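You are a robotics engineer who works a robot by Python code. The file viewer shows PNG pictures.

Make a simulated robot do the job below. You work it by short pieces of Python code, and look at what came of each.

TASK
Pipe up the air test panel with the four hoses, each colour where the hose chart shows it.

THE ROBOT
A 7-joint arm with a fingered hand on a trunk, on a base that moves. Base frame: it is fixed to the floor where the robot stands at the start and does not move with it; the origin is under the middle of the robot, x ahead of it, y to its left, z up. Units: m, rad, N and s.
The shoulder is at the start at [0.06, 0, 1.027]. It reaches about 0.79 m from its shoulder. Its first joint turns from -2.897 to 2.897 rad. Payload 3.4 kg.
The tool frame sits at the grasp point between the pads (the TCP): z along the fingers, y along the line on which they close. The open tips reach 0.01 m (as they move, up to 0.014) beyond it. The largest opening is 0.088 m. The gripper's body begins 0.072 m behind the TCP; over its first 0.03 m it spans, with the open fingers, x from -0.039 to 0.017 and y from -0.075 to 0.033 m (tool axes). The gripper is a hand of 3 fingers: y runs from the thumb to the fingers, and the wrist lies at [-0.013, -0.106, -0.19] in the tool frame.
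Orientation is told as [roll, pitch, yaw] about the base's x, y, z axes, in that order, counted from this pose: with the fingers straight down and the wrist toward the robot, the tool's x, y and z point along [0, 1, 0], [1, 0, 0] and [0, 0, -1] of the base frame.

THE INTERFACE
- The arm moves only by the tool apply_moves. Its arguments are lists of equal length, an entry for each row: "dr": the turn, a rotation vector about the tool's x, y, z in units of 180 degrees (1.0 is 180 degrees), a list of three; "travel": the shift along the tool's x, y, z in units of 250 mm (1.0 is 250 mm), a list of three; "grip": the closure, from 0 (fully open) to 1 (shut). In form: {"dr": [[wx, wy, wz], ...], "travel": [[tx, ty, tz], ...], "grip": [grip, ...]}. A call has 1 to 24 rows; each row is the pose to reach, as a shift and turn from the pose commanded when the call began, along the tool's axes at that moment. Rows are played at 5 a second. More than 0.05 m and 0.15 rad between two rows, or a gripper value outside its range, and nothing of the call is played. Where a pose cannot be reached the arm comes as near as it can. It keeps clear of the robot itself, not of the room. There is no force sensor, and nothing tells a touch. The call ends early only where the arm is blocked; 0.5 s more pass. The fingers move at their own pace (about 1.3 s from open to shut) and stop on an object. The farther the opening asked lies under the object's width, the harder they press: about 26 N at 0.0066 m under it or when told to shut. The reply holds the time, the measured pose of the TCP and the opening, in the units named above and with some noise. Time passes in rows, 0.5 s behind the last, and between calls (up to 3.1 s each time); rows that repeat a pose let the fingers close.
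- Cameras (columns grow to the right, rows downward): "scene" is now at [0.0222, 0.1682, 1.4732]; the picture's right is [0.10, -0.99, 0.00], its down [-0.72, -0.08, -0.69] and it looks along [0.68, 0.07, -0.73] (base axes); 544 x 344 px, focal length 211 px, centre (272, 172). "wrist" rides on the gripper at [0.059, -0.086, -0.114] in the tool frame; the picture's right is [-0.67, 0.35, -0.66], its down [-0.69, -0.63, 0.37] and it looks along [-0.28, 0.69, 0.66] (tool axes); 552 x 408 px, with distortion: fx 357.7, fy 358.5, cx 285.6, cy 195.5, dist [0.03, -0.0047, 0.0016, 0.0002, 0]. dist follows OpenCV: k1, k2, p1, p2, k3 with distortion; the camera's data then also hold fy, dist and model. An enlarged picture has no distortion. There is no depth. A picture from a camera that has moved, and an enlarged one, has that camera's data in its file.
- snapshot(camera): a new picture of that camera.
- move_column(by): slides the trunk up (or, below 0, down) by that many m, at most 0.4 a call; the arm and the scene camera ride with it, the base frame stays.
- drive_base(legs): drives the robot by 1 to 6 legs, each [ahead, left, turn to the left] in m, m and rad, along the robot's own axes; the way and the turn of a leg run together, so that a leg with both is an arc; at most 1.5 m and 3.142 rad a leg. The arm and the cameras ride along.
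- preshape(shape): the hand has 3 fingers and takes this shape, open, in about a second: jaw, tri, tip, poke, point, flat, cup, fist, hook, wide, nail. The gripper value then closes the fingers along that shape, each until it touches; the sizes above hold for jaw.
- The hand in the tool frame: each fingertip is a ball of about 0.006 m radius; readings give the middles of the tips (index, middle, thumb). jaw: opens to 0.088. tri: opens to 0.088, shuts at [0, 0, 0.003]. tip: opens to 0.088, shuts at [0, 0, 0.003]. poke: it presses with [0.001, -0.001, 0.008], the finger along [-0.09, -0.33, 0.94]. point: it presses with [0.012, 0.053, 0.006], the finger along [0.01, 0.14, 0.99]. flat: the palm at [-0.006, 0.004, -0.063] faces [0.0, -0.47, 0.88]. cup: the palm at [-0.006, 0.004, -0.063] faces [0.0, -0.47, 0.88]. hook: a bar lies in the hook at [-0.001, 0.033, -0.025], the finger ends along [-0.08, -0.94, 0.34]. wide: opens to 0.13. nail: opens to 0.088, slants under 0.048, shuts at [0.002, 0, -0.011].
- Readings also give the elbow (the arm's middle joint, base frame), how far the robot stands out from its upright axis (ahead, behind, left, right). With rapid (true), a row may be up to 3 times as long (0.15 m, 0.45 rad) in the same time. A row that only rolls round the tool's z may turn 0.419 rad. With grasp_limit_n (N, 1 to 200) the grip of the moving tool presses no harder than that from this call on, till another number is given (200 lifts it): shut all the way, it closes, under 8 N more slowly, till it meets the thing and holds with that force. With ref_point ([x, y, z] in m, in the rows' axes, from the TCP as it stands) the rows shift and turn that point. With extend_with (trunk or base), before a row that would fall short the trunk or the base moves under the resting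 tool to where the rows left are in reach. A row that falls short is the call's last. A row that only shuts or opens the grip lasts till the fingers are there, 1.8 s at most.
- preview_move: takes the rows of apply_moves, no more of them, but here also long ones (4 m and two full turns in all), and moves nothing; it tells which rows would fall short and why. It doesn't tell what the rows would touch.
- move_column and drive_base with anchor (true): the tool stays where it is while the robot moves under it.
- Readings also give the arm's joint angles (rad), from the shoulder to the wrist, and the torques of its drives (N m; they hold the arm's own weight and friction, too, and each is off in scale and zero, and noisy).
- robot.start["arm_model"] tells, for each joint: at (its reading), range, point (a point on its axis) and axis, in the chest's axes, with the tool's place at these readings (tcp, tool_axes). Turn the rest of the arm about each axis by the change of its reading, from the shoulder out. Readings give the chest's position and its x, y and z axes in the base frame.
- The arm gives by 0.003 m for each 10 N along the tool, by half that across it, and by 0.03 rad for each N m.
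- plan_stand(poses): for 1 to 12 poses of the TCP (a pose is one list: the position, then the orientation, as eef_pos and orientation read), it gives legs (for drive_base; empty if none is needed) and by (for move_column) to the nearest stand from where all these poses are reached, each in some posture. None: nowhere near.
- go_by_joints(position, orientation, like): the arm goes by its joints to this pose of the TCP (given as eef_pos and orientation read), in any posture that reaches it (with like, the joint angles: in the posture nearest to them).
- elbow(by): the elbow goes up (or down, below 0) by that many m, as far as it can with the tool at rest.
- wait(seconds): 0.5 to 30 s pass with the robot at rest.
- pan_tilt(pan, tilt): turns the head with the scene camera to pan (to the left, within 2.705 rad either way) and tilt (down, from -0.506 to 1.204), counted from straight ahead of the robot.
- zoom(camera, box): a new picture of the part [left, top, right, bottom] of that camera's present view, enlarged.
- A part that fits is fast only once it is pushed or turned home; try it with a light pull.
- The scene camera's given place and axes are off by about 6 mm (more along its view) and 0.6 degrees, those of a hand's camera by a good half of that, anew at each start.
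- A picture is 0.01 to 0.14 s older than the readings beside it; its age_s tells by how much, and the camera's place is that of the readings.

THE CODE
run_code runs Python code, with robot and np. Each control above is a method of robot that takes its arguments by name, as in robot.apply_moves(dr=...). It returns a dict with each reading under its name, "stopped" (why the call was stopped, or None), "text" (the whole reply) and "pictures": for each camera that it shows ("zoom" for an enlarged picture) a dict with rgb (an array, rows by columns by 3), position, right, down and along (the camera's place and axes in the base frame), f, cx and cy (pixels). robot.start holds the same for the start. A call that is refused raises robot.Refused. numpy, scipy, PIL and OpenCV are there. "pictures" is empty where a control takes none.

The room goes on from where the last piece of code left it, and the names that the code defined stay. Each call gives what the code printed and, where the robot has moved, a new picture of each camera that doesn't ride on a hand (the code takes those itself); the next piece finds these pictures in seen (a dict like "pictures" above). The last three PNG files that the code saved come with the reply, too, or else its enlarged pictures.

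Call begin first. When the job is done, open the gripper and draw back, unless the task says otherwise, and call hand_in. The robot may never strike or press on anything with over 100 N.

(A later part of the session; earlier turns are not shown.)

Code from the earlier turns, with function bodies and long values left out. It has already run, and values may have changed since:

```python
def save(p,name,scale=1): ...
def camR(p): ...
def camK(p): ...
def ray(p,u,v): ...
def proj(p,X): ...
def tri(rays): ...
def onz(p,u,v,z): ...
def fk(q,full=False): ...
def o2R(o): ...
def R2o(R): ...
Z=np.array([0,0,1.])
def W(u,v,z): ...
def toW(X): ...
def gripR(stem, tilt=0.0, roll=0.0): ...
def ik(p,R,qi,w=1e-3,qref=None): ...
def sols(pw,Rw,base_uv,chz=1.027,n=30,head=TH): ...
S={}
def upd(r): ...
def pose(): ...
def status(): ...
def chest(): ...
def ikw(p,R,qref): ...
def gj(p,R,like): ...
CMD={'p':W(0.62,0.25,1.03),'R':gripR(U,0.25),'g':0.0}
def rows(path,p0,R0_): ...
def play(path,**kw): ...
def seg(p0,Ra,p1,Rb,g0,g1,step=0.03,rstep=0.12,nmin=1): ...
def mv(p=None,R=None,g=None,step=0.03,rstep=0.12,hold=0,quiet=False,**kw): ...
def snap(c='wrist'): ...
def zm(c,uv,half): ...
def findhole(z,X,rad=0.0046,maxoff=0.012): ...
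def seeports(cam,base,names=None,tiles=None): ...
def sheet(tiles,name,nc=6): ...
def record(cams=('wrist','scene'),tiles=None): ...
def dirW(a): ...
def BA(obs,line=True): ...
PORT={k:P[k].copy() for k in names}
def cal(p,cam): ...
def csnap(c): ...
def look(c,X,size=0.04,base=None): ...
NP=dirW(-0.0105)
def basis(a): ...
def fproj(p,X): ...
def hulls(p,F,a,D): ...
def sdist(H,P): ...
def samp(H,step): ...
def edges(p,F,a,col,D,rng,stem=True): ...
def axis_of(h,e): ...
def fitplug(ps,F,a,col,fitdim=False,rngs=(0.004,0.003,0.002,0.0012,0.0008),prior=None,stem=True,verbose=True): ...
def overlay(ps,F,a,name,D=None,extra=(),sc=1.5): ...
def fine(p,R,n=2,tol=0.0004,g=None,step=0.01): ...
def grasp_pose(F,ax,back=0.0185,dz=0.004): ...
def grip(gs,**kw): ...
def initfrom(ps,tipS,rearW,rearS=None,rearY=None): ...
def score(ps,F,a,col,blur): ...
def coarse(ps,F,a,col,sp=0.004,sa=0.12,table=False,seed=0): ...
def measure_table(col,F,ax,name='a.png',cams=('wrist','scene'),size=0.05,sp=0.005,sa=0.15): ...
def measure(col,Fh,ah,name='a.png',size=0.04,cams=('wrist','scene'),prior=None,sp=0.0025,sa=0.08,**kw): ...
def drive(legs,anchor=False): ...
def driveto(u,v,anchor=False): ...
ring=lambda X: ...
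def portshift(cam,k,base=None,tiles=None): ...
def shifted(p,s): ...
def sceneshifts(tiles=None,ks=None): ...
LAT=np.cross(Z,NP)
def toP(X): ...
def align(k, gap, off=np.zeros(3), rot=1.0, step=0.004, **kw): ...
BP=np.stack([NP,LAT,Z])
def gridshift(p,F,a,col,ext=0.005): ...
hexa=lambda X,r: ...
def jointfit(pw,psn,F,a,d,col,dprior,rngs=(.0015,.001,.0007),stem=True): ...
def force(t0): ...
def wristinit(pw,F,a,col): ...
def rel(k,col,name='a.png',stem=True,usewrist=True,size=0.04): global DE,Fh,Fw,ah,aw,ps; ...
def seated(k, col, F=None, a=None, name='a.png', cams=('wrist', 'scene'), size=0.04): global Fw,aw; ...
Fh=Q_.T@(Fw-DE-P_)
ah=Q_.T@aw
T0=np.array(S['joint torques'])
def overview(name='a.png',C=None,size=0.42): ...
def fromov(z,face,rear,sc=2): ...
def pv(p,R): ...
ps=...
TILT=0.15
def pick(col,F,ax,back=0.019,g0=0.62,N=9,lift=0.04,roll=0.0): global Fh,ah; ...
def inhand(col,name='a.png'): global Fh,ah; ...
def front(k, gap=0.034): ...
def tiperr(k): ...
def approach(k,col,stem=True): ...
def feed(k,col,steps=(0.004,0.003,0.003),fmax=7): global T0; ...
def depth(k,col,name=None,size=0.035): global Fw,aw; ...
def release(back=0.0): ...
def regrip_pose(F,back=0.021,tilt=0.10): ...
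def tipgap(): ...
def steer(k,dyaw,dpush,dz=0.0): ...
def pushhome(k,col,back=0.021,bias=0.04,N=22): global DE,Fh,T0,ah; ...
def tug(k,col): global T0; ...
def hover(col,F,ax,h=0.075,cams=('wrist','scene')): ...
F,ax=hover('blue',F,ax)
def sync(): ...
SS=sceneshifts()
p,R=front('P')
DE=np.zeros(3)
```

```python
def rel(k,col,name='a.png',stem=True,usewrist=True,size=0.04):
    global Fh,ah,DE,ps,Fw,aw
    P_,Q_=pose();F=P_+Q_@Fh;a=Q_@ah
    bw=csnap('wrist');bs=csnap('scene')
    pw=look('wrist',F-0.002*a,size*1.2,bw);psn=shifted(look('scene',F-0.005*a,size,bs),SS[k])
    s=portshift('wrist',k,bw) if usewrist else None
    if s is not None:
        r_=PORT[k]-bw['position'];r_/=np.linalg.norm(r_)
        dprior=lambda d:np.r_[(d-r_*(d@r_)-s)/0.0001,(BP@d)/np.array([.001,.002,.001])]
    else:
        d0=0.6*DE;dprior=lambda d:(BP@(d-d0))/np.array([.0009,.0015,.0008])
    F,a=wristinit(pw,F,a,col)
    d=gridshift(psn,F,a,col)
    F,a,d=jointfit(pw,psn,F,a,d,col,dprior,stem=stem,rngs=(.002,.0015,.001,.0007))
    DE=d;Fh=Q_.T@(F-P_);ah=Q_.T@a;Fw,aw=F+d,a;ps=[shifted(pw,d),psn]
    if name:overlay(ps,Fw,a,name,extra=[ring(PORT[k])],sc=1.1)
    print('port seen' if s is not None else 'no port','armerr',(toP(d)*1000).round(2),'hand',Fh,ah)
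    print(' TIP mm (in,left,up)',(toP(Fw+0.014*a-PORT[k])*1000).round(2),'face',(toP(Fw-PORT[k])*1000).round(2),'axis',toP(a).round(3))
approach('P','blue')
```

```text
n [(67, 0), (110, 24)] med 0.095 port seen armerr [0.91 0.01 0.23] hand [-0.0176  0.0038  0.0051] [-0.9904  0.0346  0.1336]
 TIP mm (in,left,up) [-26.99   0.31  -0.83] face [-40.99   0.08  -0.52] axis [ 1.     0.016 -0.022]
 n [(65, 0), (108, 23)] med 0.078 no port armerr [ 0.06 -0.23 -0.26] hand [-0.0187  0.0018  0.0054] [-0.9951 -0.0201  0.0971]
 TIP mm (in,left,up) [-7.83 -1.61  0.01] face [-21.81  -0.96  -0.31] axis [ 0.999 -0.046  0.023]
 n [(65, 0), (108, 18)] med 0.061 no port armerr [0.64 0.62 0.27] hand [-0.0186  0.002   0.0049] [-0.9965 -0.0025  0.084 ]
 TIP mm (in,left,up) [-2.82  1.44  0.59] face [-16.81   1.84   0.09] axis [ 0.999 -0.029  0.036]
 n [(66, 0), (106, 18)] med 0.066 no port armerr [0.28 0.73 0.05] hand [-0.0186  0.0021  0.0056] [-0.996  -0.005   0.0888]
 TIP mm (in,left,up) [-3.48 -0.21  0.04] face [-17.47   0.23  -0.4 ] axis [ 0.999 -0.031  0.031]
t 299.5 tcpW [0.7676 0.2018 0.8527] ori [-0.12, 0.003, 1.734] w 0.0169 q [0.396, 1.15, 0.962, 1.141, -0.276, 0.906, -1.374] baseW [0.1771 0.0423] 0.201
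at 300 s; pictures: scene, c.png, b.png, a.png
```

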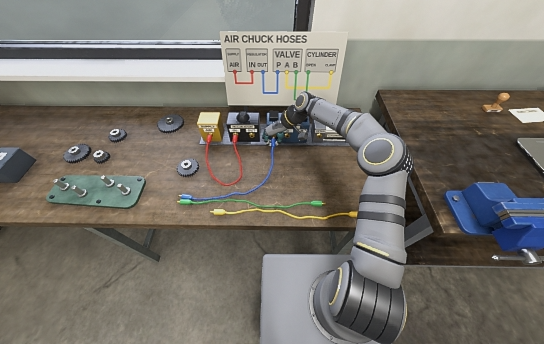

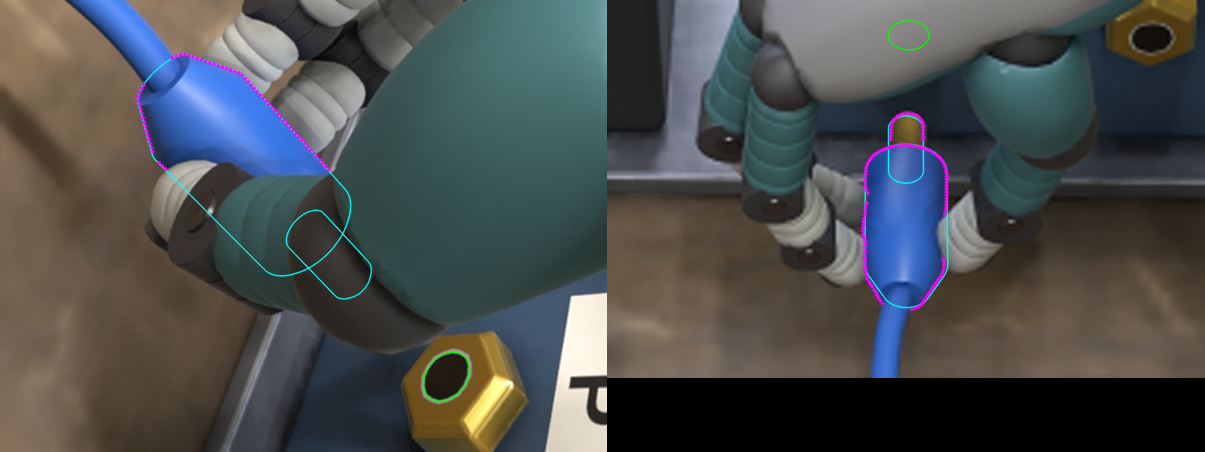

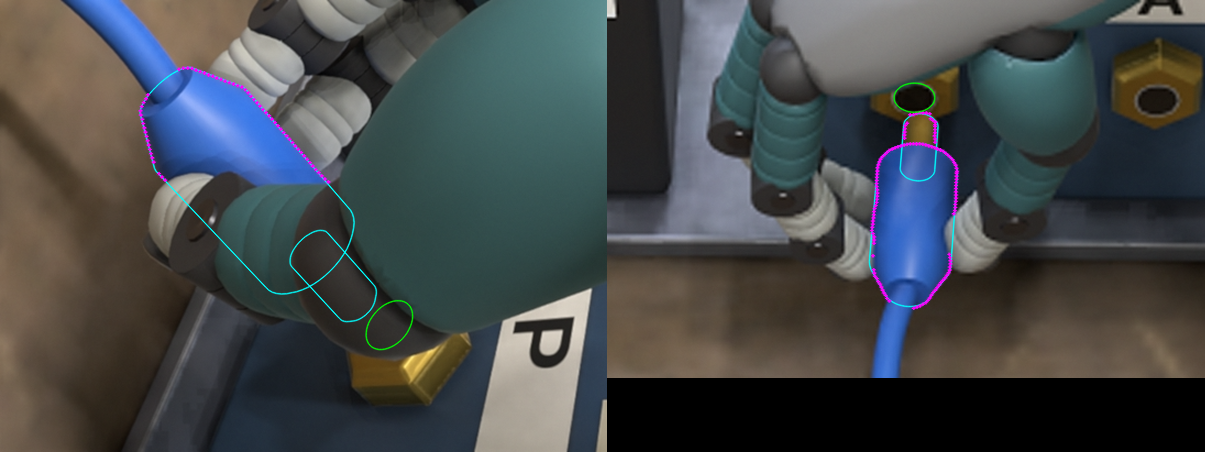

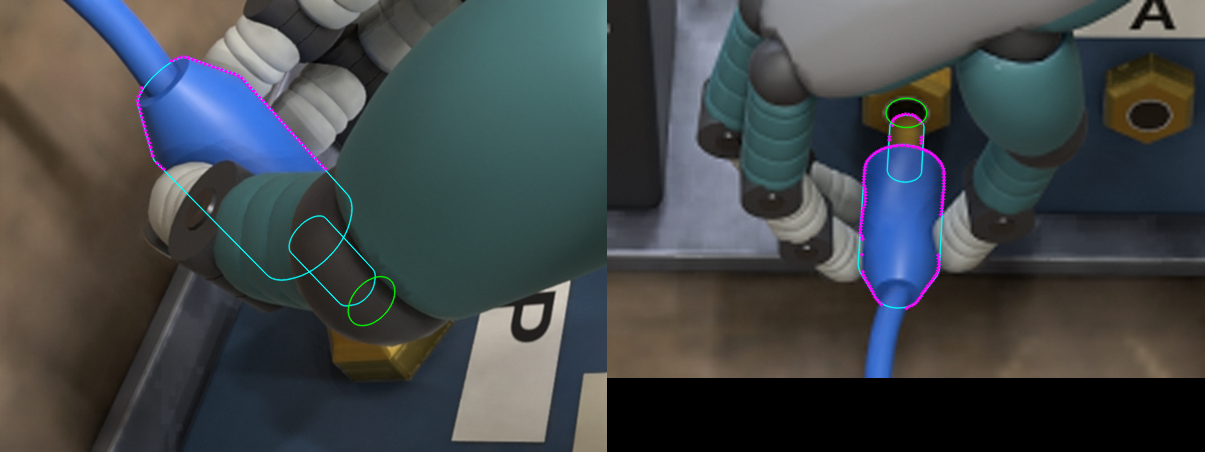

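```python
def feed(k,col,fmax=7.5,n=7):
    global T0
    T0=np.array(S['joint torques'])
    mv(CMD['p']+(-tiperr(k)[0]+0.0025)*NP,step=0.001,hold=1,quiet=True);print('force',force(T0));g=depth(k,col,'a.png')
    for i in range(n):
        steer(k,float(np.clip(-0.7*(aw@LAT),-.04,.04)),0.0025);f=force(T0);print('tcp',toW(pose()[0]),'force',f)
        g=depth(k,col,'a.png')
        if f[0]>fmax or g>-0.0072:break
    return g
feed('P','blue')
```

```text
force [-0.2  0.1 -0.8]
  DEPTH face [-12.8    0.28  -0.13] axis [ 1.    -0.027  0.01 ] 101
tcp [0.7754 0.2016 0.8506] force [ 1.4 -0.7 -0.2]
  DEPTH face [-11.45   0.37  -0.14] axis [ 1.    -0.026  0.01 ] 105
tcp [0.7781 0.1996 0.8512] force [ 4.  -0.8  0.1]
  DEPTH face [-10.59  -0.03  -0.21] axis [1.    0.001 0.017] 105
tcp [0.7798 0.2002 0.8527] force [ 4.1 -0.8 -0.2]
  DEPTH face [-7.74  0.13 -0.05] axis [ 1.    -0.014  0.005] 106
tcp [0.7818 0.2027 0.8507] force [ 6.1 -0.2 -0.6]
  DEPTH face [-6.87  0.07 -0.03] axis [ 1.    -0.012  0.004] 104
at 305 s; pictures: scene, a.png
```

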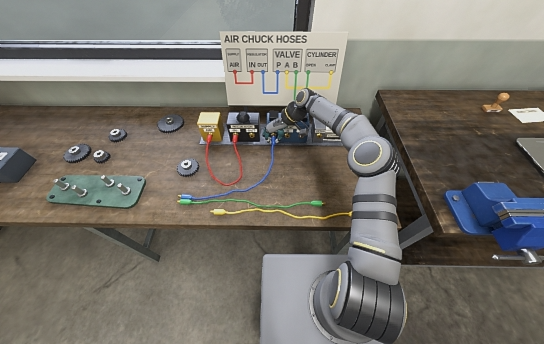

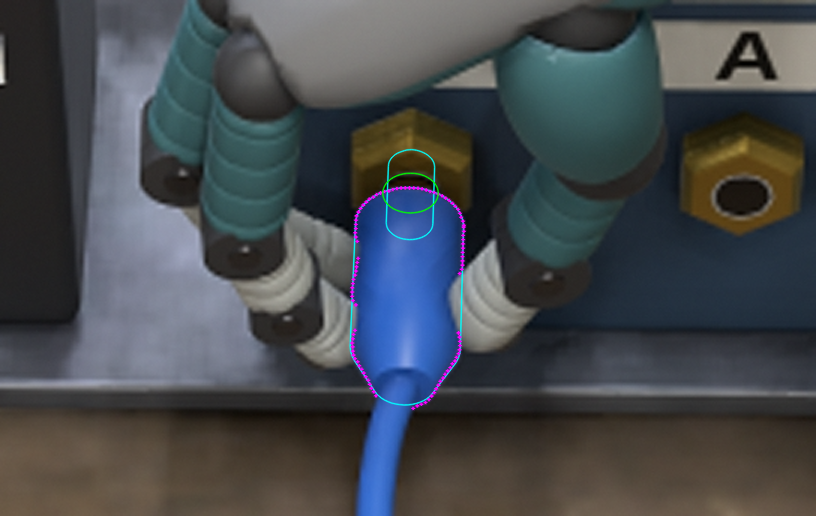

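```python
def regrip_pose(F,back=0.021,tilt=0.13):
    R=gripR(NP,tilt);return F-back*NP-0.0003*Z-0.002*LAT,R
def pushhome(k,col,back=0.0215,bias=0.04,N=22):
    global T0,DE,Fh,ah
    DE=np.zeros(3)
    F0=PORT[k]+toP(Fw-PORT[k])[0]*NP
    p,R=regrip_pose(F0,back=back);fine(p,R,step=0.003,n=1,tol=0.0008)
    T0=np.array(S['joint torques']);grip([0.76,0.8,1,1],grasp_limit_n=10)
    g=depth(k,col,'c.png');steer(k,-1.0*(aw@LAT),0)
    grip([1,1],grasp_limit_n=N);print('gap',tipgap(),force(T0))
    g=depth(k,col);last=g;f=np.zeros(3);tot=0
    for i in range(12):
        if tipgap()<0.0195:print('grip lost');break
        yaw=aw@LAT;dy=float(np.clip(-0.9*yaw+(bias if i==0 else 0),-0.07,0.07));dy=float(np.clip(dy,-0.25-tot,0.25-tot));tot+=dy
        steer(k,dy,0.004 if i==0 else (0.003 if abs(yaw)<0.045 else 0.001));f=force(T0)
        room=(PORT[k]-pose()[0])@NP;print('room %.4f gap %.4f yawed %.2f'%(room,tipgap(),tot),'force',f,S['fingertips'][2],end='')
        g=depth(k,col,'a.png')
        if S.get('stopped') or f[0]>30:break
        if g>-0.0009 and g-last<0.00025 and f[0]>20:print('home');break
        if room<0.015 or room+g<0.012:print('out of room');break
        last=g
    release(min(0.009,max(0,f[0])*0.00035));return depth(k,col,'b.png')
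release(0.001);g=depth('P','blue')
if g>-0.0095:pushhome('P','blue')
```

```text
w 0.0249 [[0.0046, 0.0189, 0.0046], [-0.009, 0.02, 0.0043], [-0.0002, -0.0195, 0.0029]]
  DEPTH face [-6.76 -0.01 -0.05] axis [ 1.    -0.002  0.005] 126
t 309.4 tcpW [0.7776 0.2031 0.8514] ori [-0.13, -0.002, 1.762] w 0.0249 q [0.36, 1.194, 0.962, 1.044, -0.278, 0.958, -1.419] baseW [0.1771 0.0423] 0.201
  err [1.3323 1.1922 1.9246] [0.002  0.0004 0.0017]
w 0.0175 [[0.0047, 0.0133, 0.0029], [-0.0108, 0.0139, 0.0033], [-0.0003, -0.0106, 0.0012]]
  DEPTH face [-6.58  0.08 -0.13] axis [ 1.    -0.01   0.015] 112
w 0.0148 [[0.0078, 0.0116, 0.0034], [-0.009, 0.0132, 0.0028], [0.0005, -0.0111, 0.0006]]
gap 0.0235 [-0.2 -0.2  0.9]
  DEPTH face [-6.57 -0.11 -0.07] axis [1.    0.011 0.008] 102
room 0.0253 gap 0.0229 yawed 0.03 force [ 8.1 -2.   0.9] [0.0018, -0.0097, 0.0009]  DEPTH face [-6.96  0.4  -0.05] axis [ 1.    -0.026  0.006] 108
room 0.0233 gap 0.0238 yawed 0.05 force [ 9.7 -1.2  0.9] [0.0024, -0.0103, 0.0004]  DEPTH face [-5.71 -0.17 -0.1 ] axis [1.    0.008 0.013] 105
room 0.0214 gap 0.0230 yawed 0.05 force [14.5 -1.2  0.9] [0.0032, -0.0099, 0.0017]  DEPTH face [-5.28  0.1  -0.07] axis [ 1.    -0.012  0.01 ] 103
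room 0.0200 gap 0.0235 yawed 0.06 force [16.3 -1.  -0.4] [0.0051, -0.0099, 0.0006]  DEPTH face [-4.69  0.25 -0.02] axis [ 1.    -0.026  0.003] 112
room 0.0164 gap 0.0226 yawed 0.08 force [14.5 -2.7 -0.2] [0.0057, -0.009, 0.0009]  DEPTH face [-1.66  0.18 -0.  ] axis [ 1.    -0.026  0.001] 113
room 0.0156 gap 0.0226 yawed 0.11 force [17.7 -2.2  0.4] [0.0057, -0.009, 0.0009]  DEPTH face [-0.57  0.07 -0.  ] axis [ 1.    -0.019  0.001] 109
room 0.0110 gap 0.0216 yawed 0.12 force [19.8 -1.9 -1.2] [0.0085, -0.008, 0.0013]  DEPTH face [-0.59  0.12  0.01] axis [ 1.    -0.025 -0.005] 109
out of room
w 0.0249 [[0.0048, 0.0187, 0.0031], [-0.0091, 0.0184, 0.0026], [0.0002, -0.0188, 0.0023]]
  DEPTH face [-0.48  0.09  0.01] axis [ 1.    -0.016 -0.003] 124
at 322 s; pictures: scene, c.png, a.png, b.png
```

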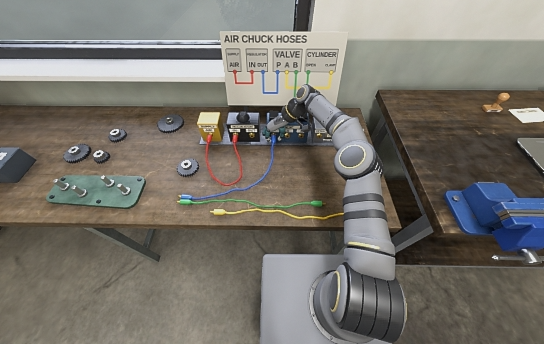

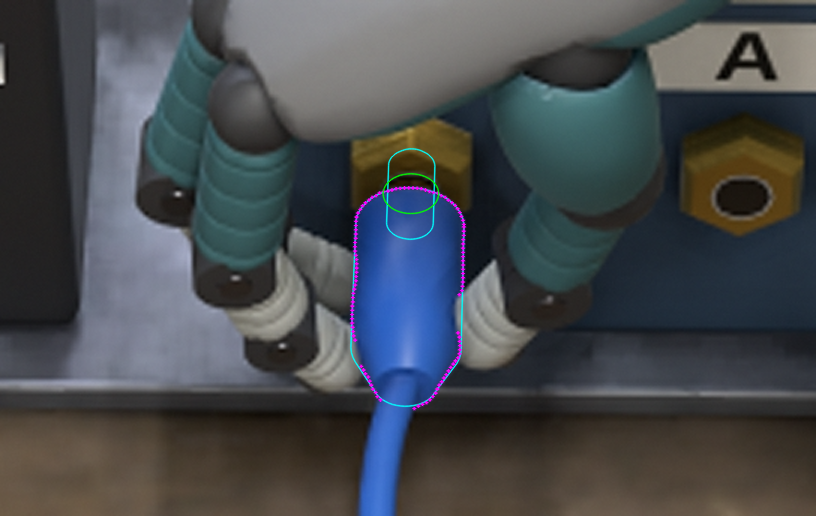

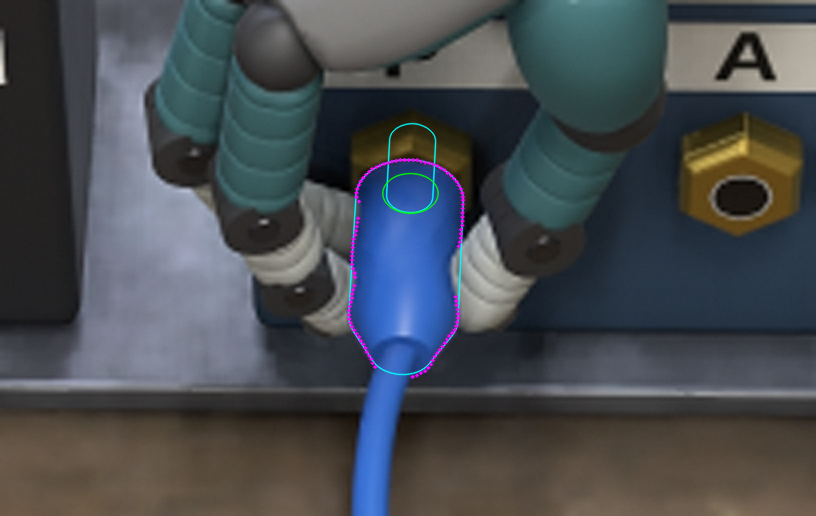

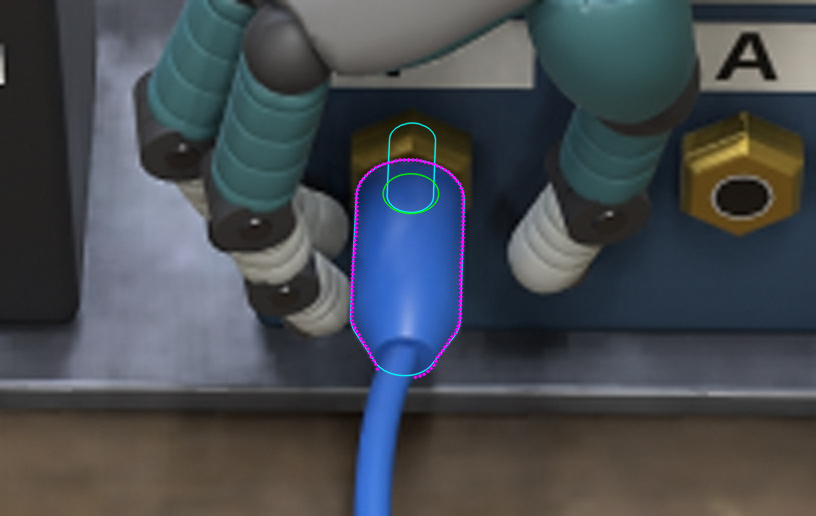

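```python
tug('P','blue');sync()
mv(W(0.62,0.08,0.98),gripR(NP,0.12),step=0.03,quiet=True)
driveto(0.17,0.25);sync()
ov=overview(C=W(0.60,0.38,0.81),size=0.28)
```

```text
t 324.1 tcpW [0.7872 0.2003 0.8498] ori [-0.131, -0.005, 1.756] w 0.0256 q [0.326, 1.222, 0.949, 0.967, -0.272, 0.99, -1.429] baseW [0.1771 0.0423] 0.201
  err [ 0.6138 -1.4509  0.3246] [ 0.0051 -0.0001 -0.0043]
w 0.0156 [[0.0045, 0.0125, 0.0023], [-0.0092, 0.0146, 0.0025], [-0.0004, -0.0123, 0.0017]]
pull [-3.5  1.2 -0.3]
pull [-5.7  0.2 -0.6]
  DEPTH face [-0.81 -0.09 -0.01] axis [1.    0.014 0.004] 118
w 0.0297 [[0.0052, 0.0196, 0.0038], [-0.0098, 0.0198, 0.0027], [0.0004, -0.0218, 0.0022]]
  DEPTH face [-0.61 -0.03 -0.01] axis [1.    0.013 0.004] 125
t 332.5 tcpW [0.7195 0.2023 0.9503] ori [-0.131, -0.004, 1.756] w 0.0297 q [0.562, 0.859, 1.084, 1.386, -0.161, 0.956, -1.314] baseW [0.1771 0.0424] 0.201
  err [-0.9861  0.7177 -0.4507] [ 0.0026  0.0002 -0.001 ]
t 335.7 tcpW [0.6136 0.292  0.9809] ori [-0.12, 0.005, 1.76] w 0.0297 q [1.304, 0.653, 1.442, 1.834, -0.014, 1.044, -1.543] baseW [0.1713 0.2525] 0.202
at 336 s; pictures: scene, b.png, a.png
```

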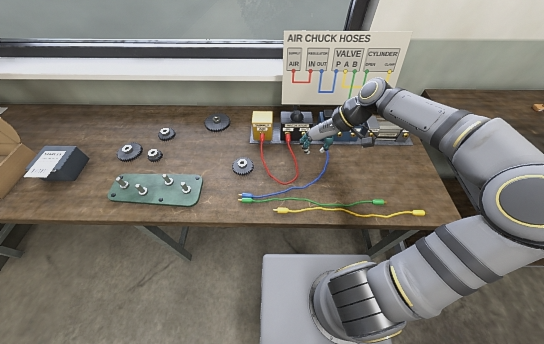

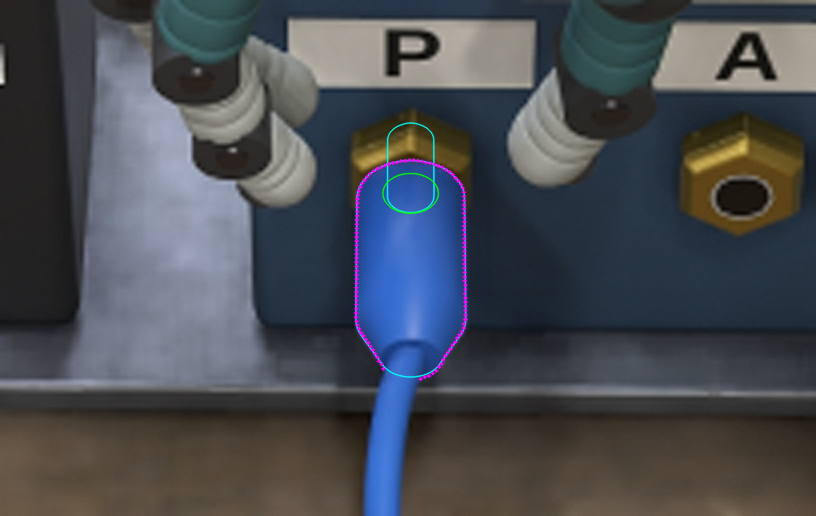

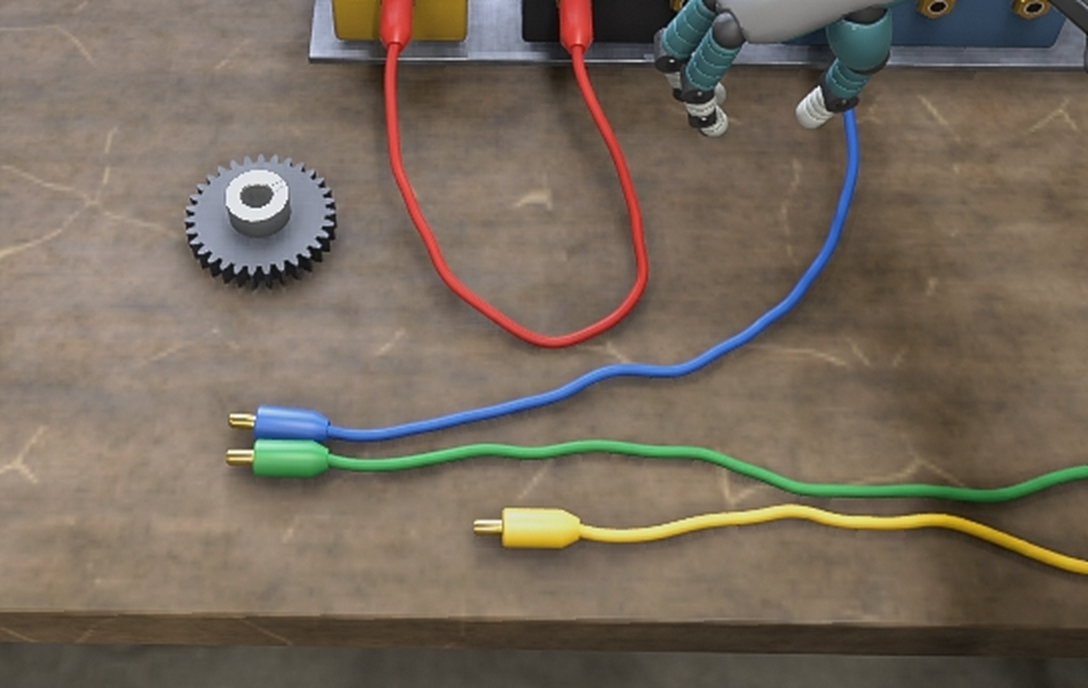

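```python
mv(W(0.60,0.42,0.98),step=0.03,quiet=True)
upd(robot.elbow(by=0.08));sync();status()
upd(robot.pan_tilt(pan=-0.9,tilt=0.95));b1=csnap('scene');save(b1,'a.png',2)
driveto(0.11,-0.05);sync()
b2=csnap('scene');save(b2,'b.png',2)
```

```text
t 338.3 tcpW [0.5987 0.4185 0.9793] ori [-0.12, 0.004, 1.761] w 0.0297 q [0.826, 0.29, 1.114, 1.902, 0.438, 0.88, -1.609] baseW [0.1713 0.2525] 0.202
t 342.2 tcpW [0.5383 0.1157 0.9792] ori [-0.12, 0.004, 1.761] w 0.0297 q [0.827, 0.29, 1.115, 1.902, 0.438, 0.881, -1.607] baseW [ 0.1116 -0.0489] 0.205
at 342 s; pictures: scene, a.png, b.png
```

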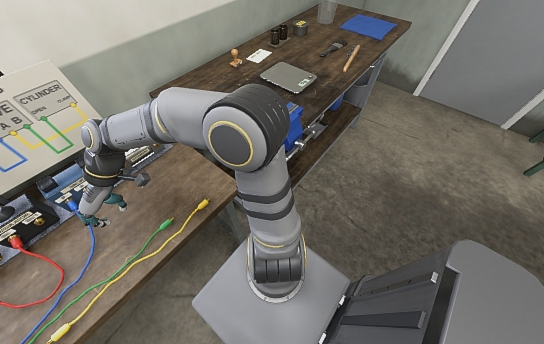

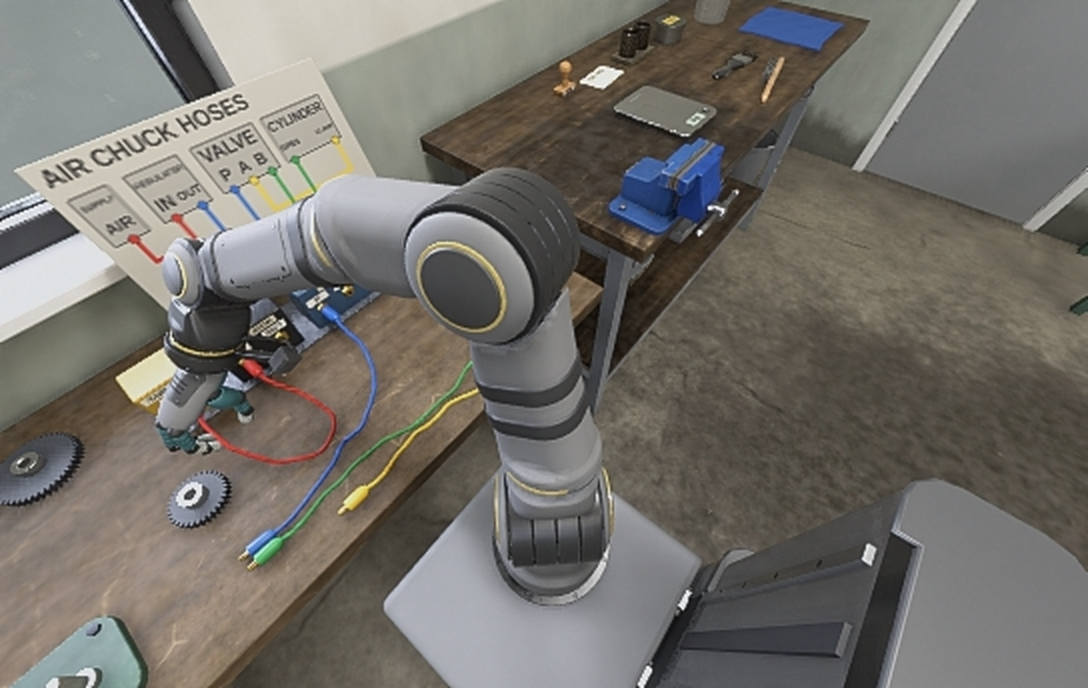

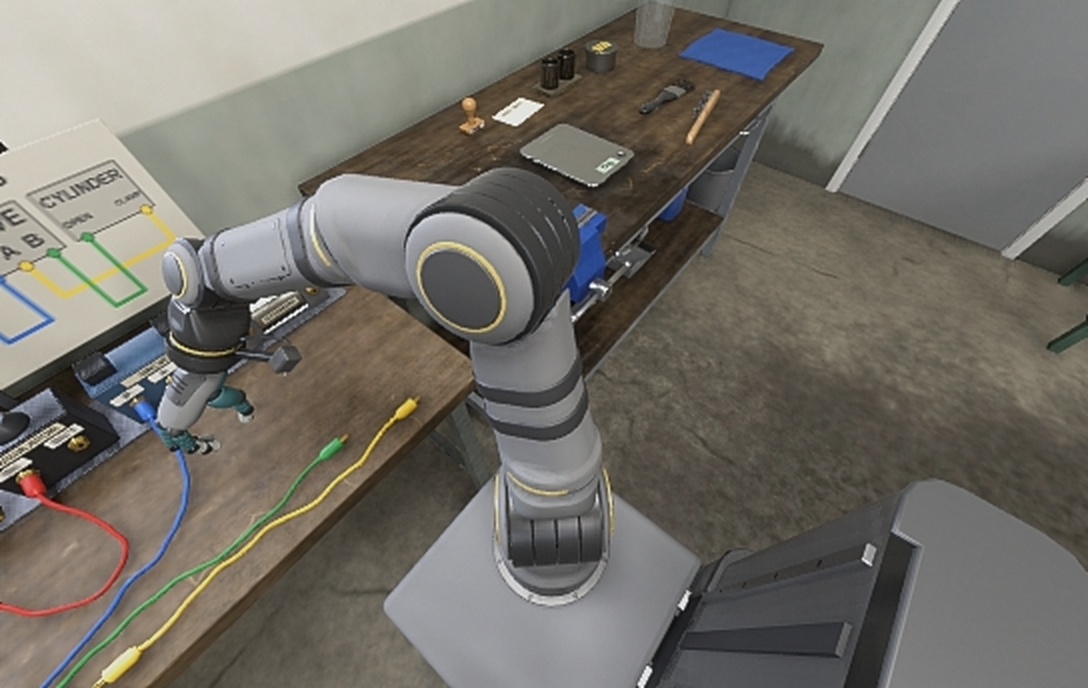

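```python
for k,a,b in [('viseknob',(718,211),(600,290)),('handle_end',(736,193),(640,238)),('scalecorner',(686,137),(594,187)),('tablefar',(869,20),(824,43))]:
    X,e=tri([ray(b1,a[0]/2,a[1]/2),ray(b2,b[0]/2,b[1]/2)]);print(k,toW(X),np.round(e,4))
print('t2 corner',toW(onz(b1,648/2,256/2,0.87)),toW(onz(b1,648/2,256/2,0.8)))
for z_ in(0.7,0.8):print('shelf',z_,toW(onz(b2,385/2,603/2,z_)),toW(onz(b2,700/2,556/2,z_)),toW(onz(b2,553/2,560/2,z_)))
print(S['stands out'])
upd(robot.pan_tilt(pan=0.0,tilt=0.95));SSx=sceneshifts(ks=['OUT','A','B','OPEN'])
ov=overview(C=W(0.6,0.1,0.81),size=0.35)
```

```text
viseknob [ 0.3261 -0.3756  0.951 ] [0.0001 0.0001]
handle_end [ 0.3644 -0.6029  0.8661] [0.0161 0.0161]
scalecorner [ 0.5233 -0.6493  0.91  ] [0.0002 0.0002]
tablefar [ 0.3932 -1.7776  0.8952] [0. 0.]
t2 corner [ 0.399  -0.2742  0.87  ] [ 0.427  -0.3485  0.8   ]
shelf 0.7 [0.3296 0.1549 0.7   ] [-0.0159 -0.2043  0.7   ] [ 0.1655 -0.0519  0.7   ]
shelf 0.8 [0.2997 0.1398 0.8   ] [-0.     -0.1717  0.8   ] [ 0.1573 -0.0395  0.8   ]
[0.462, 0.274, 0.279, 0.279]
OUT [-0.3825  0.4025 -0.3053]
A [-0.3425  0.7869 -0.3297]
at 344 s; pictures: scene, a.png
```

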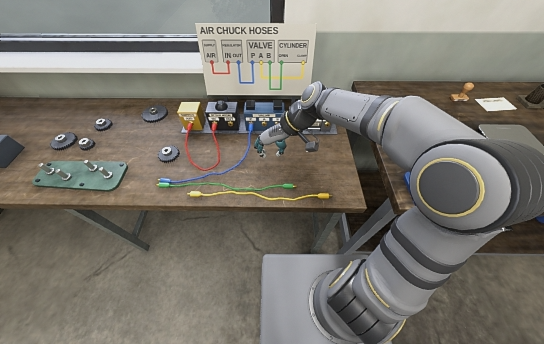

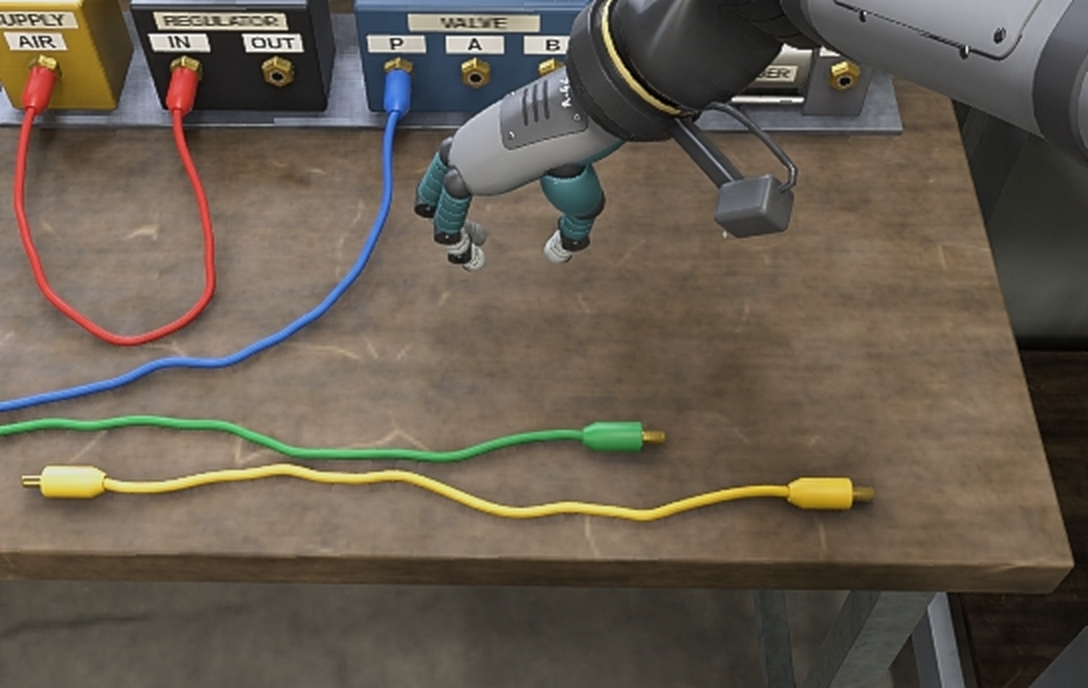

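```python
Fg,axg=fromov(ov,(642,436),(584,436));Fy,axy=fromov(ov,(851,493),(789,492))
mv(W(0.55,0.33,1.0),step=0.03)
upd(robot.pan_tilt(pan=-0.7,tilt=1.05));c1=csnap('scene');save(c1,'a.png',2)
driveto(0.0,-0.05);sync()
c2=csnap('scene');save(c2,'b.png',2)
```

```text
F [0.5312 0.0405 0.809 ] head -1.5681222784854603 len 0.03545509946026845
F [ 0.492  -0.0812  0.809 ] head -1.586217036172664 len 0.036603697166911954
t 345.9 tcpW [0.5498 0.3309 0.9987] ori [-0.12, 0.006, 1.762] w 0.0297 q [-0.105, 0.614, 0.794, 1.353, -0.017, 0.806, -0.906] baseW [ 0.1116 -0.0488] 0.205
  err [-0.2073  0.8684 -1.3   ] [-0.002  -0.0004  0.001 ]
t 348.8 tcpW [0.4393 0.3302 0.9994] ori [-0.12, 0.003, 1.762] w 0.0297 q [-0.101, 0.613, 0.796, 1.358, -0.016, 0.805, -0.908] baseW [-0.0031 -0.0578] 0.202
at 349 s; pictures: scene, a.png, b.png
```

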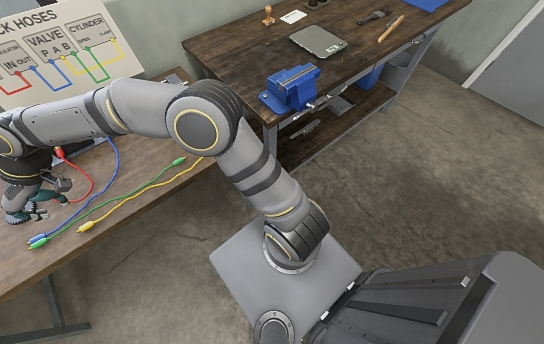

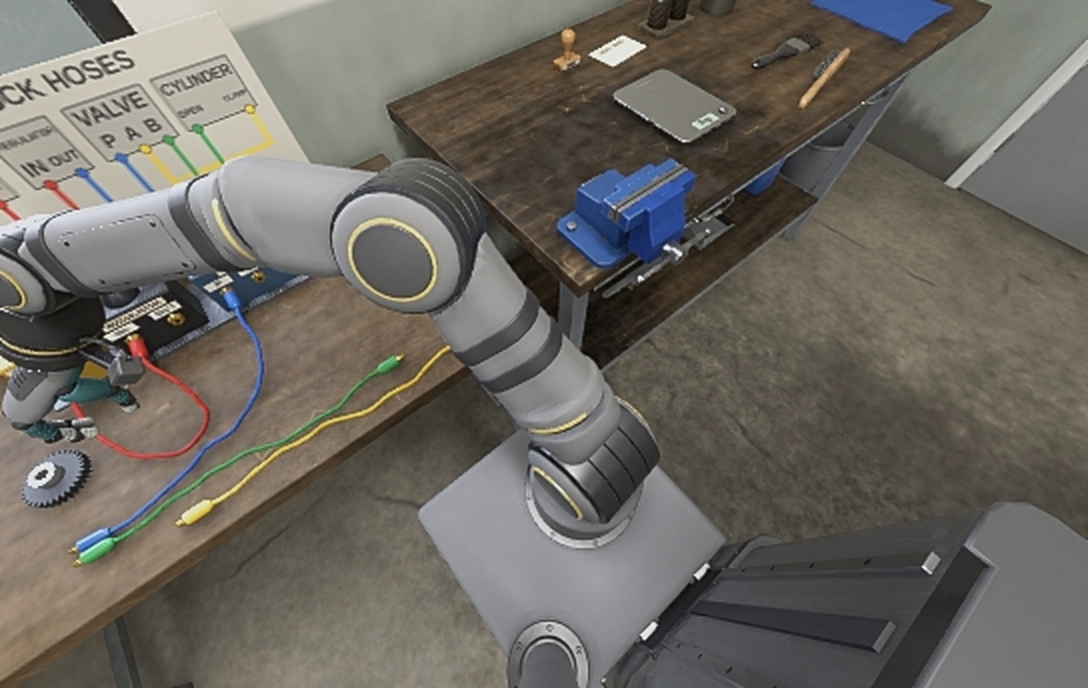

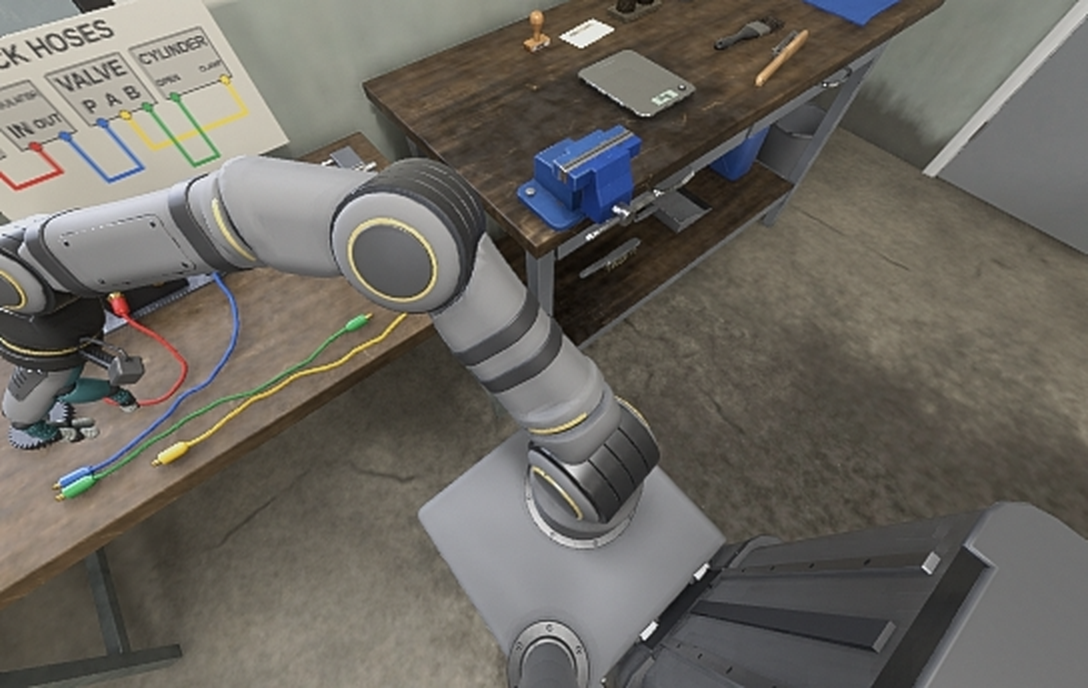

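```python
for k,a,b in [('t2corner',(579,284),(536,246)),('viseknob',(673,250),(623,211)),('handleL',(638,280),(588,237)),('visetop',(617,212),(566,175)),('t2far',(992,4),(944,2))]:
    X,e=tri([ray(c1,a[0]/2,a[1]/2),ray(c2,b[0]/2,b[1]/2)]);print(k,toW(X),np.round(e,4))
for z_ in(0.85,0.8,0.75):print('leg',z_,toW(onz(c1,575/2,305/2,z_)),toW(onz(c2,539/2,268/2,z_)),toW(onz(b1,621/2,272/2,z_)))
print('head',toW(c2['position']),toW(c2['position'])-toW(np.r_[S['robot x, y, heading'][:2],0]))
for z_ in(0.6,0.65,0.7,0.75):print('shelf',z_,[toW(onz(c2,u/2,v/2,z_)).round(3) for u,v in((418,515),(726,540),(585,497),(548,660))])
print('foot',toW(onz(c2,180/2,650/2,0.03)))
upd(robot.pan_tilt(pan=-0.25,tilt=1.1))
mv(W(0.30,0.36,1.05),step=0.03)
c3=csnap('scene');save(c3,'a.png',2)
```

```text
t2corner [ 0.4107 -0.2619  0.8852] [0.0002 0.0002]
viseknob [ 0.3362 -0.3902  0.9406] [0.0009 0.0009]
handleL [ 0.3286 -0.3028  0.9437] [0.0012 0.0012]
visetop [ 0.4122 -0.328   0.9997] [0.0009 0.0009]
t2far [ 0.3848 -1.7354  0.8948] [0.0131 0.0131]
leg 0.85 [ 0.4005 -0.2467  0.85  ] [ 0.3919 -0.2524  0.85  ] [ 0.4256 -0.2221  0.85  ]
leg 0.8 [ 0.4248 -0.2724  0.8   ] [ 0.4248 -0.2784  0.8   ] [ 0.4472 -0.2691  0.8   ]
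leg 0.75 [ 0.4491 -0.298   0.75  ] [ 0.4578 -0.3045  0.75  ] [ 0.4688 -0.3161  0.75  ]
head [-0.001   0.0583  1.446 ] [0.002  0.1162 1.446 ]
shelf 0.6 [array([0.242, 0.169, 0.6  ]), array([-0.153, -0.24 ,  0.6  ]), array([ 0.066, -0.093,  0.6  ]), array([-0.082,  0.123,  0.6  ])]
shelf 0.65 [array([0.228, 0.163, 0.65 ]), array([-0.144, -0.222,  0.65 ]), array([ 0.062, -0.084,  0.65 ]), array([-0.077,  0.119,  0.65 ])]
shelf 0.7 [array([0.214, 0.156, 0.7  ]), array([-0.135, -0.204,  0.7  ]), array([ 0.058, -0.075,  0.7  ]), array([-0.072,  0.115,  0.7  ])]
shelf 0.75 [array([0.199, 0.15 , 0.75 ]), array([-0.126, -0.187,  0.75 ]), array([ 0.054, -0.066,  0.75 ]), array([-0.067,  0.111,  0.75 ])]
foot [0.525  0.9275 0.03  ]
t 351.8 tcpW [0.2988 0.3604 1.0511] ori [-0.12, 0.003, 1.762] w 0.0297 q [-0.126, 0.227, 0.915, 1.658, 0.112, 0.744, -0.686] baseW [-0.0029 -0.0578] 0.202
  err [-1.2383  0.4298  1.1   ] [0. 0. 0.]
at 352 s; pictures: scene, a.png
```

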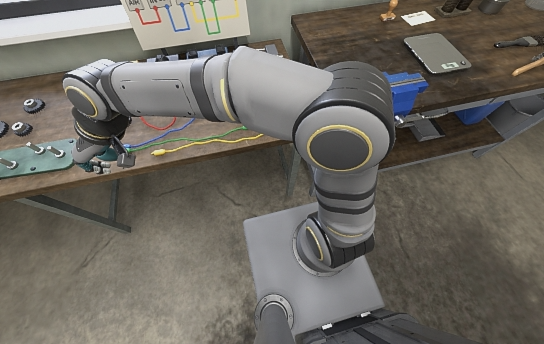

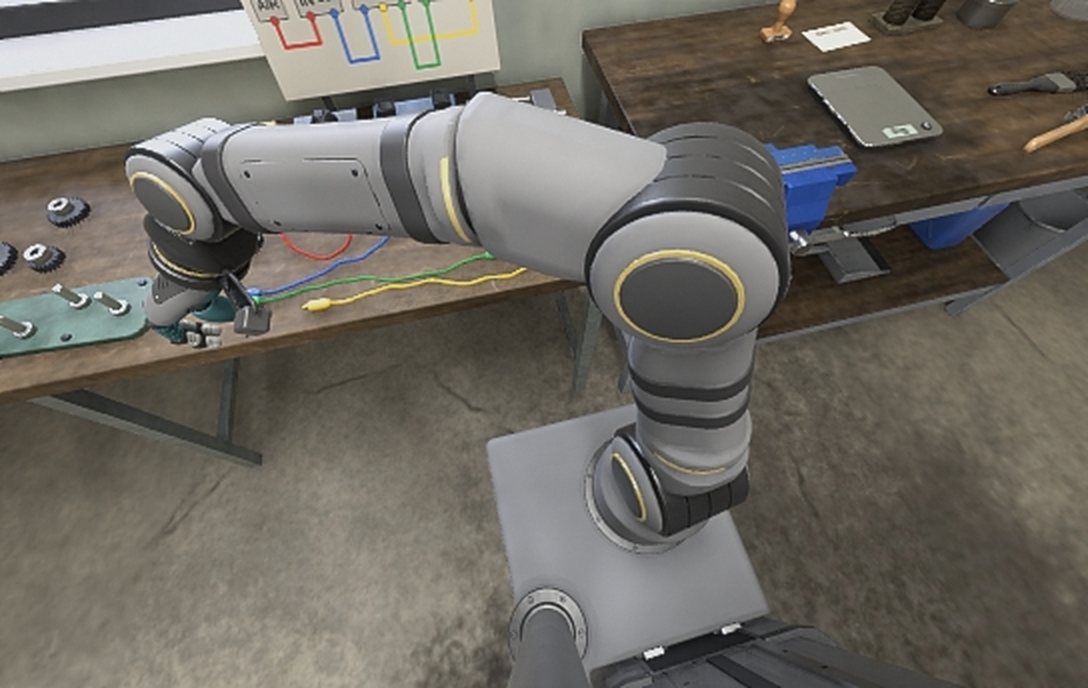

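```python
upd(robot.elbow(by=-0.06));sync();status()
c3=csnap('scene');save(c3,'b.png',1.5)
z=cal(robot.zoom(camera='scene',box=[250,125,350,215])['pictures']['zoom'],'scene');save(z,'a.png',2);zl=z
print(toW(onz(c3,578/2,388/2,0)),toW(onz(c3,622/2,388/2,0)))
```

```text
t 353.2 tcpW [0.3004 0.3597 1.0511] ori [-0.119, 0.004, 1.76] w 0.0297 q [0.202, 0.754, 1.646, 1.656, -0.815, 0.909, -0.094] baseW [-0.0029 -0.0578] 0.202
[ 0.5206 -0.1581  0.    ] [ 0.4813 -0.3129  0.    ]
at 353 s; pictures: scene, b.png, a.png
```

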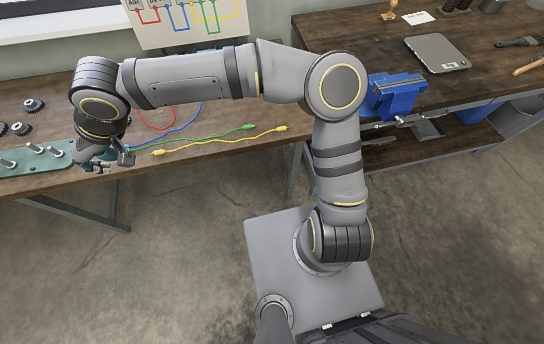

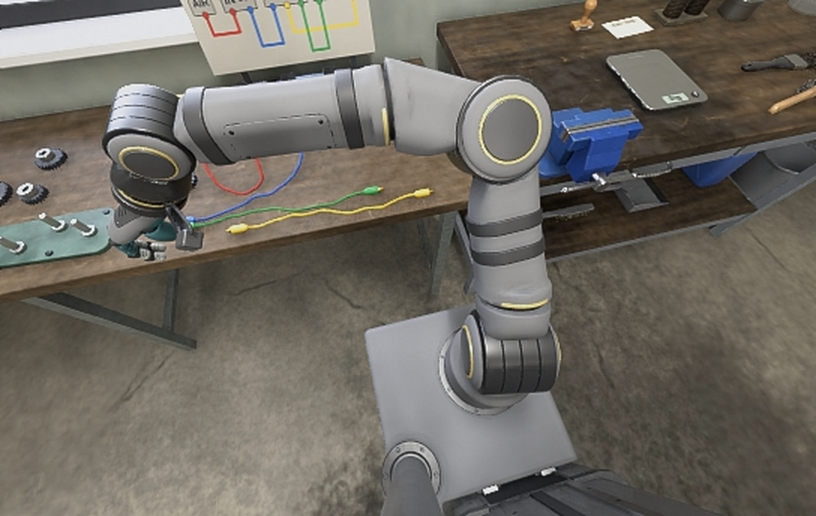

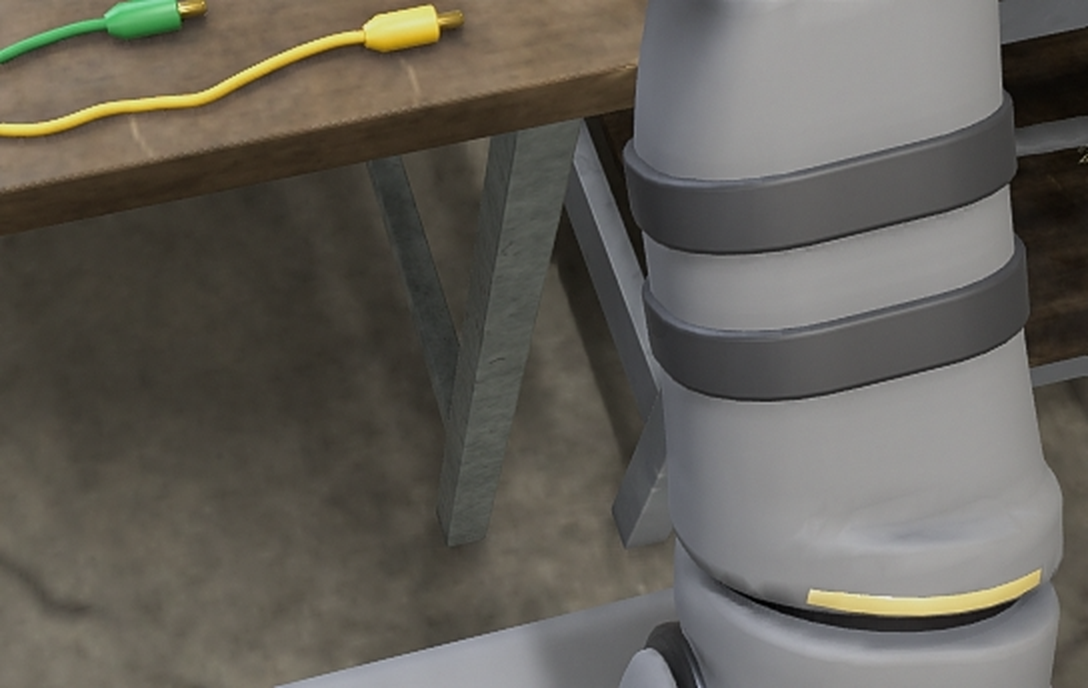

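```python
print('leg1',toW(onz(zl,449/2,546/2,0)),toW(onz(zl,486/2,540/2,0)),'leg2',toW(onz(zl,624/2,548/2,0)),toW(onz(zl,672/2,540/2,0)))
for k,b in [('OPEN',(0.178,0.0)),('OPEN',(0.15,-0.10)),('B',(0.178,0.0)),('CLAMP',(0.19,0.0)),('CLAMP',(0.15,-0.15)),('CLAMP',(0.14,-0.2))]:
  for tilt in(0.13,0.22):
    R=gripR(dirW(0.12),tilt);s=sols(PORT[k]-0.008*NP,R,b,n=8)
    print(k,b,tilt,[(q.round(2),el.round(2)) for m,q,el in s[:1]])
```

```text
leg1 [ 0.5051 -0.1428  0.    ] [ 0.5023 -0.1784  0.    ] leg2 [ 0.4625 -0.3024  0.    ] [ 0.459 -0.349  0.   ]
OPEN (0.178, 0.0) 0.13 [(array([ 0.36,  1.25,  0.63,  0.66,  0.06,  1.35, -1.87]), array([ 0.49, -0.07,  1.08]))]
OPEN (0.178, 0.0) 0.22 [(array([ 0.43,  1.15,  0.64,  0.88,  0.11,  1.19, -1.95]), array([ 0.47, -0.09,  1.11]))]
OPEN (0.15, -0.1) 0.13 []
OPEN (0.15, -0.1) 0.22 [(array([-0.12,  1.26, -0.31,  0.56, -2.15, -1.32,  1.16]), array([ 0.47, -0.08,  1.08]))]
B (0.178, 0.0) 0.13 [(array([ 0.26,  1.22,  0.64,  0.74,  0.07,  1.23, -1.77]), array([ 0.49, -0.05,  1.09]))]
B (0.178, 0.0) 0.22 [(array([ 0.33,  1.13,  0.65,  0.94,  0.1 ,  1.08, -1.85]), array([ 0.48, -0.06,  1.11]))]
CLAMP (0.19, 0.0) 0.13 []
CLAMP (0.19, 0.0) 0.22 [(array([ 0.56,  1.34,  0.66,  0.49,  0.03,  1.51, -2.11]), array([ 0.48, -0.12,  1.06]))]
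CLAMP (0.15, -0.15) 0.13 []
CLAMP (0.15, -0.15) 0.22 [(array([ 0.04,  1.3 , -0.33,  0.49, -2.13, -1.44,  1.07]), array([ 0.47, -0.17,  1.07]))]
CLAMP (0.14, -0.2) 0.13 []
CLAMP (0.14, -0.2) 0.22 []
at 353 s; pictures: none, as the robot has not moved
```

```python
upd(robot.elbow(by=0.08));sync()
upd(robot.pan_tilt(pan=0.0,tilt=0.95))
mv(W(0.47,0.12,1.0),gripR(dirW(-0.6),TILT),step=0.03)
driveto(0.05,-0.05);sync()
F,ax=hover('green',Fg,axg)
```

```text
t 358.4 tcpW [0.4698 0.1198 1.0004] ori [-0.146, -0.001, 1.169] w 0.0297 q [0.546, 0.106, 0.848, 1.923, 0.401, 0.592, -1.011] baseW [-0.0029 -0.0578] 0.202
  err [-0.2433 -0.239   0.4   ] [ 0.0025  0.0033 -0.0018]
t 359.8 tcpW [0.5219 0.1263 0.9996] ori [-0.146, -0.001, 1.169] w 0.0297 q [0.545, 0.108, 0.848, 1.922, 0.4, 0.592, -1.009] baseW [ 0.0478 -0.0483] 0.203
every row is in reach
t 362.1 tcpW [0.5313 0.0582 0.8856] ori [-0.15, -0.005, 0.204] w 0.0373 q [-0.183, 0.239, 0.185, 2.136, -1.148, 0.405, 1.302] baseW [ 0.0476 -0.0483] 0.203
  err [ 0.1164 -0.0467  0.1   ] [ 0.001  -0.0049  0.0013]
fit F [0.5307 0.0425 0.8085] head -1.585 elev -0.000 n [(141, 36), (88, 34)] med res 0.05
at 362 s; pictures: scene, a.png
```

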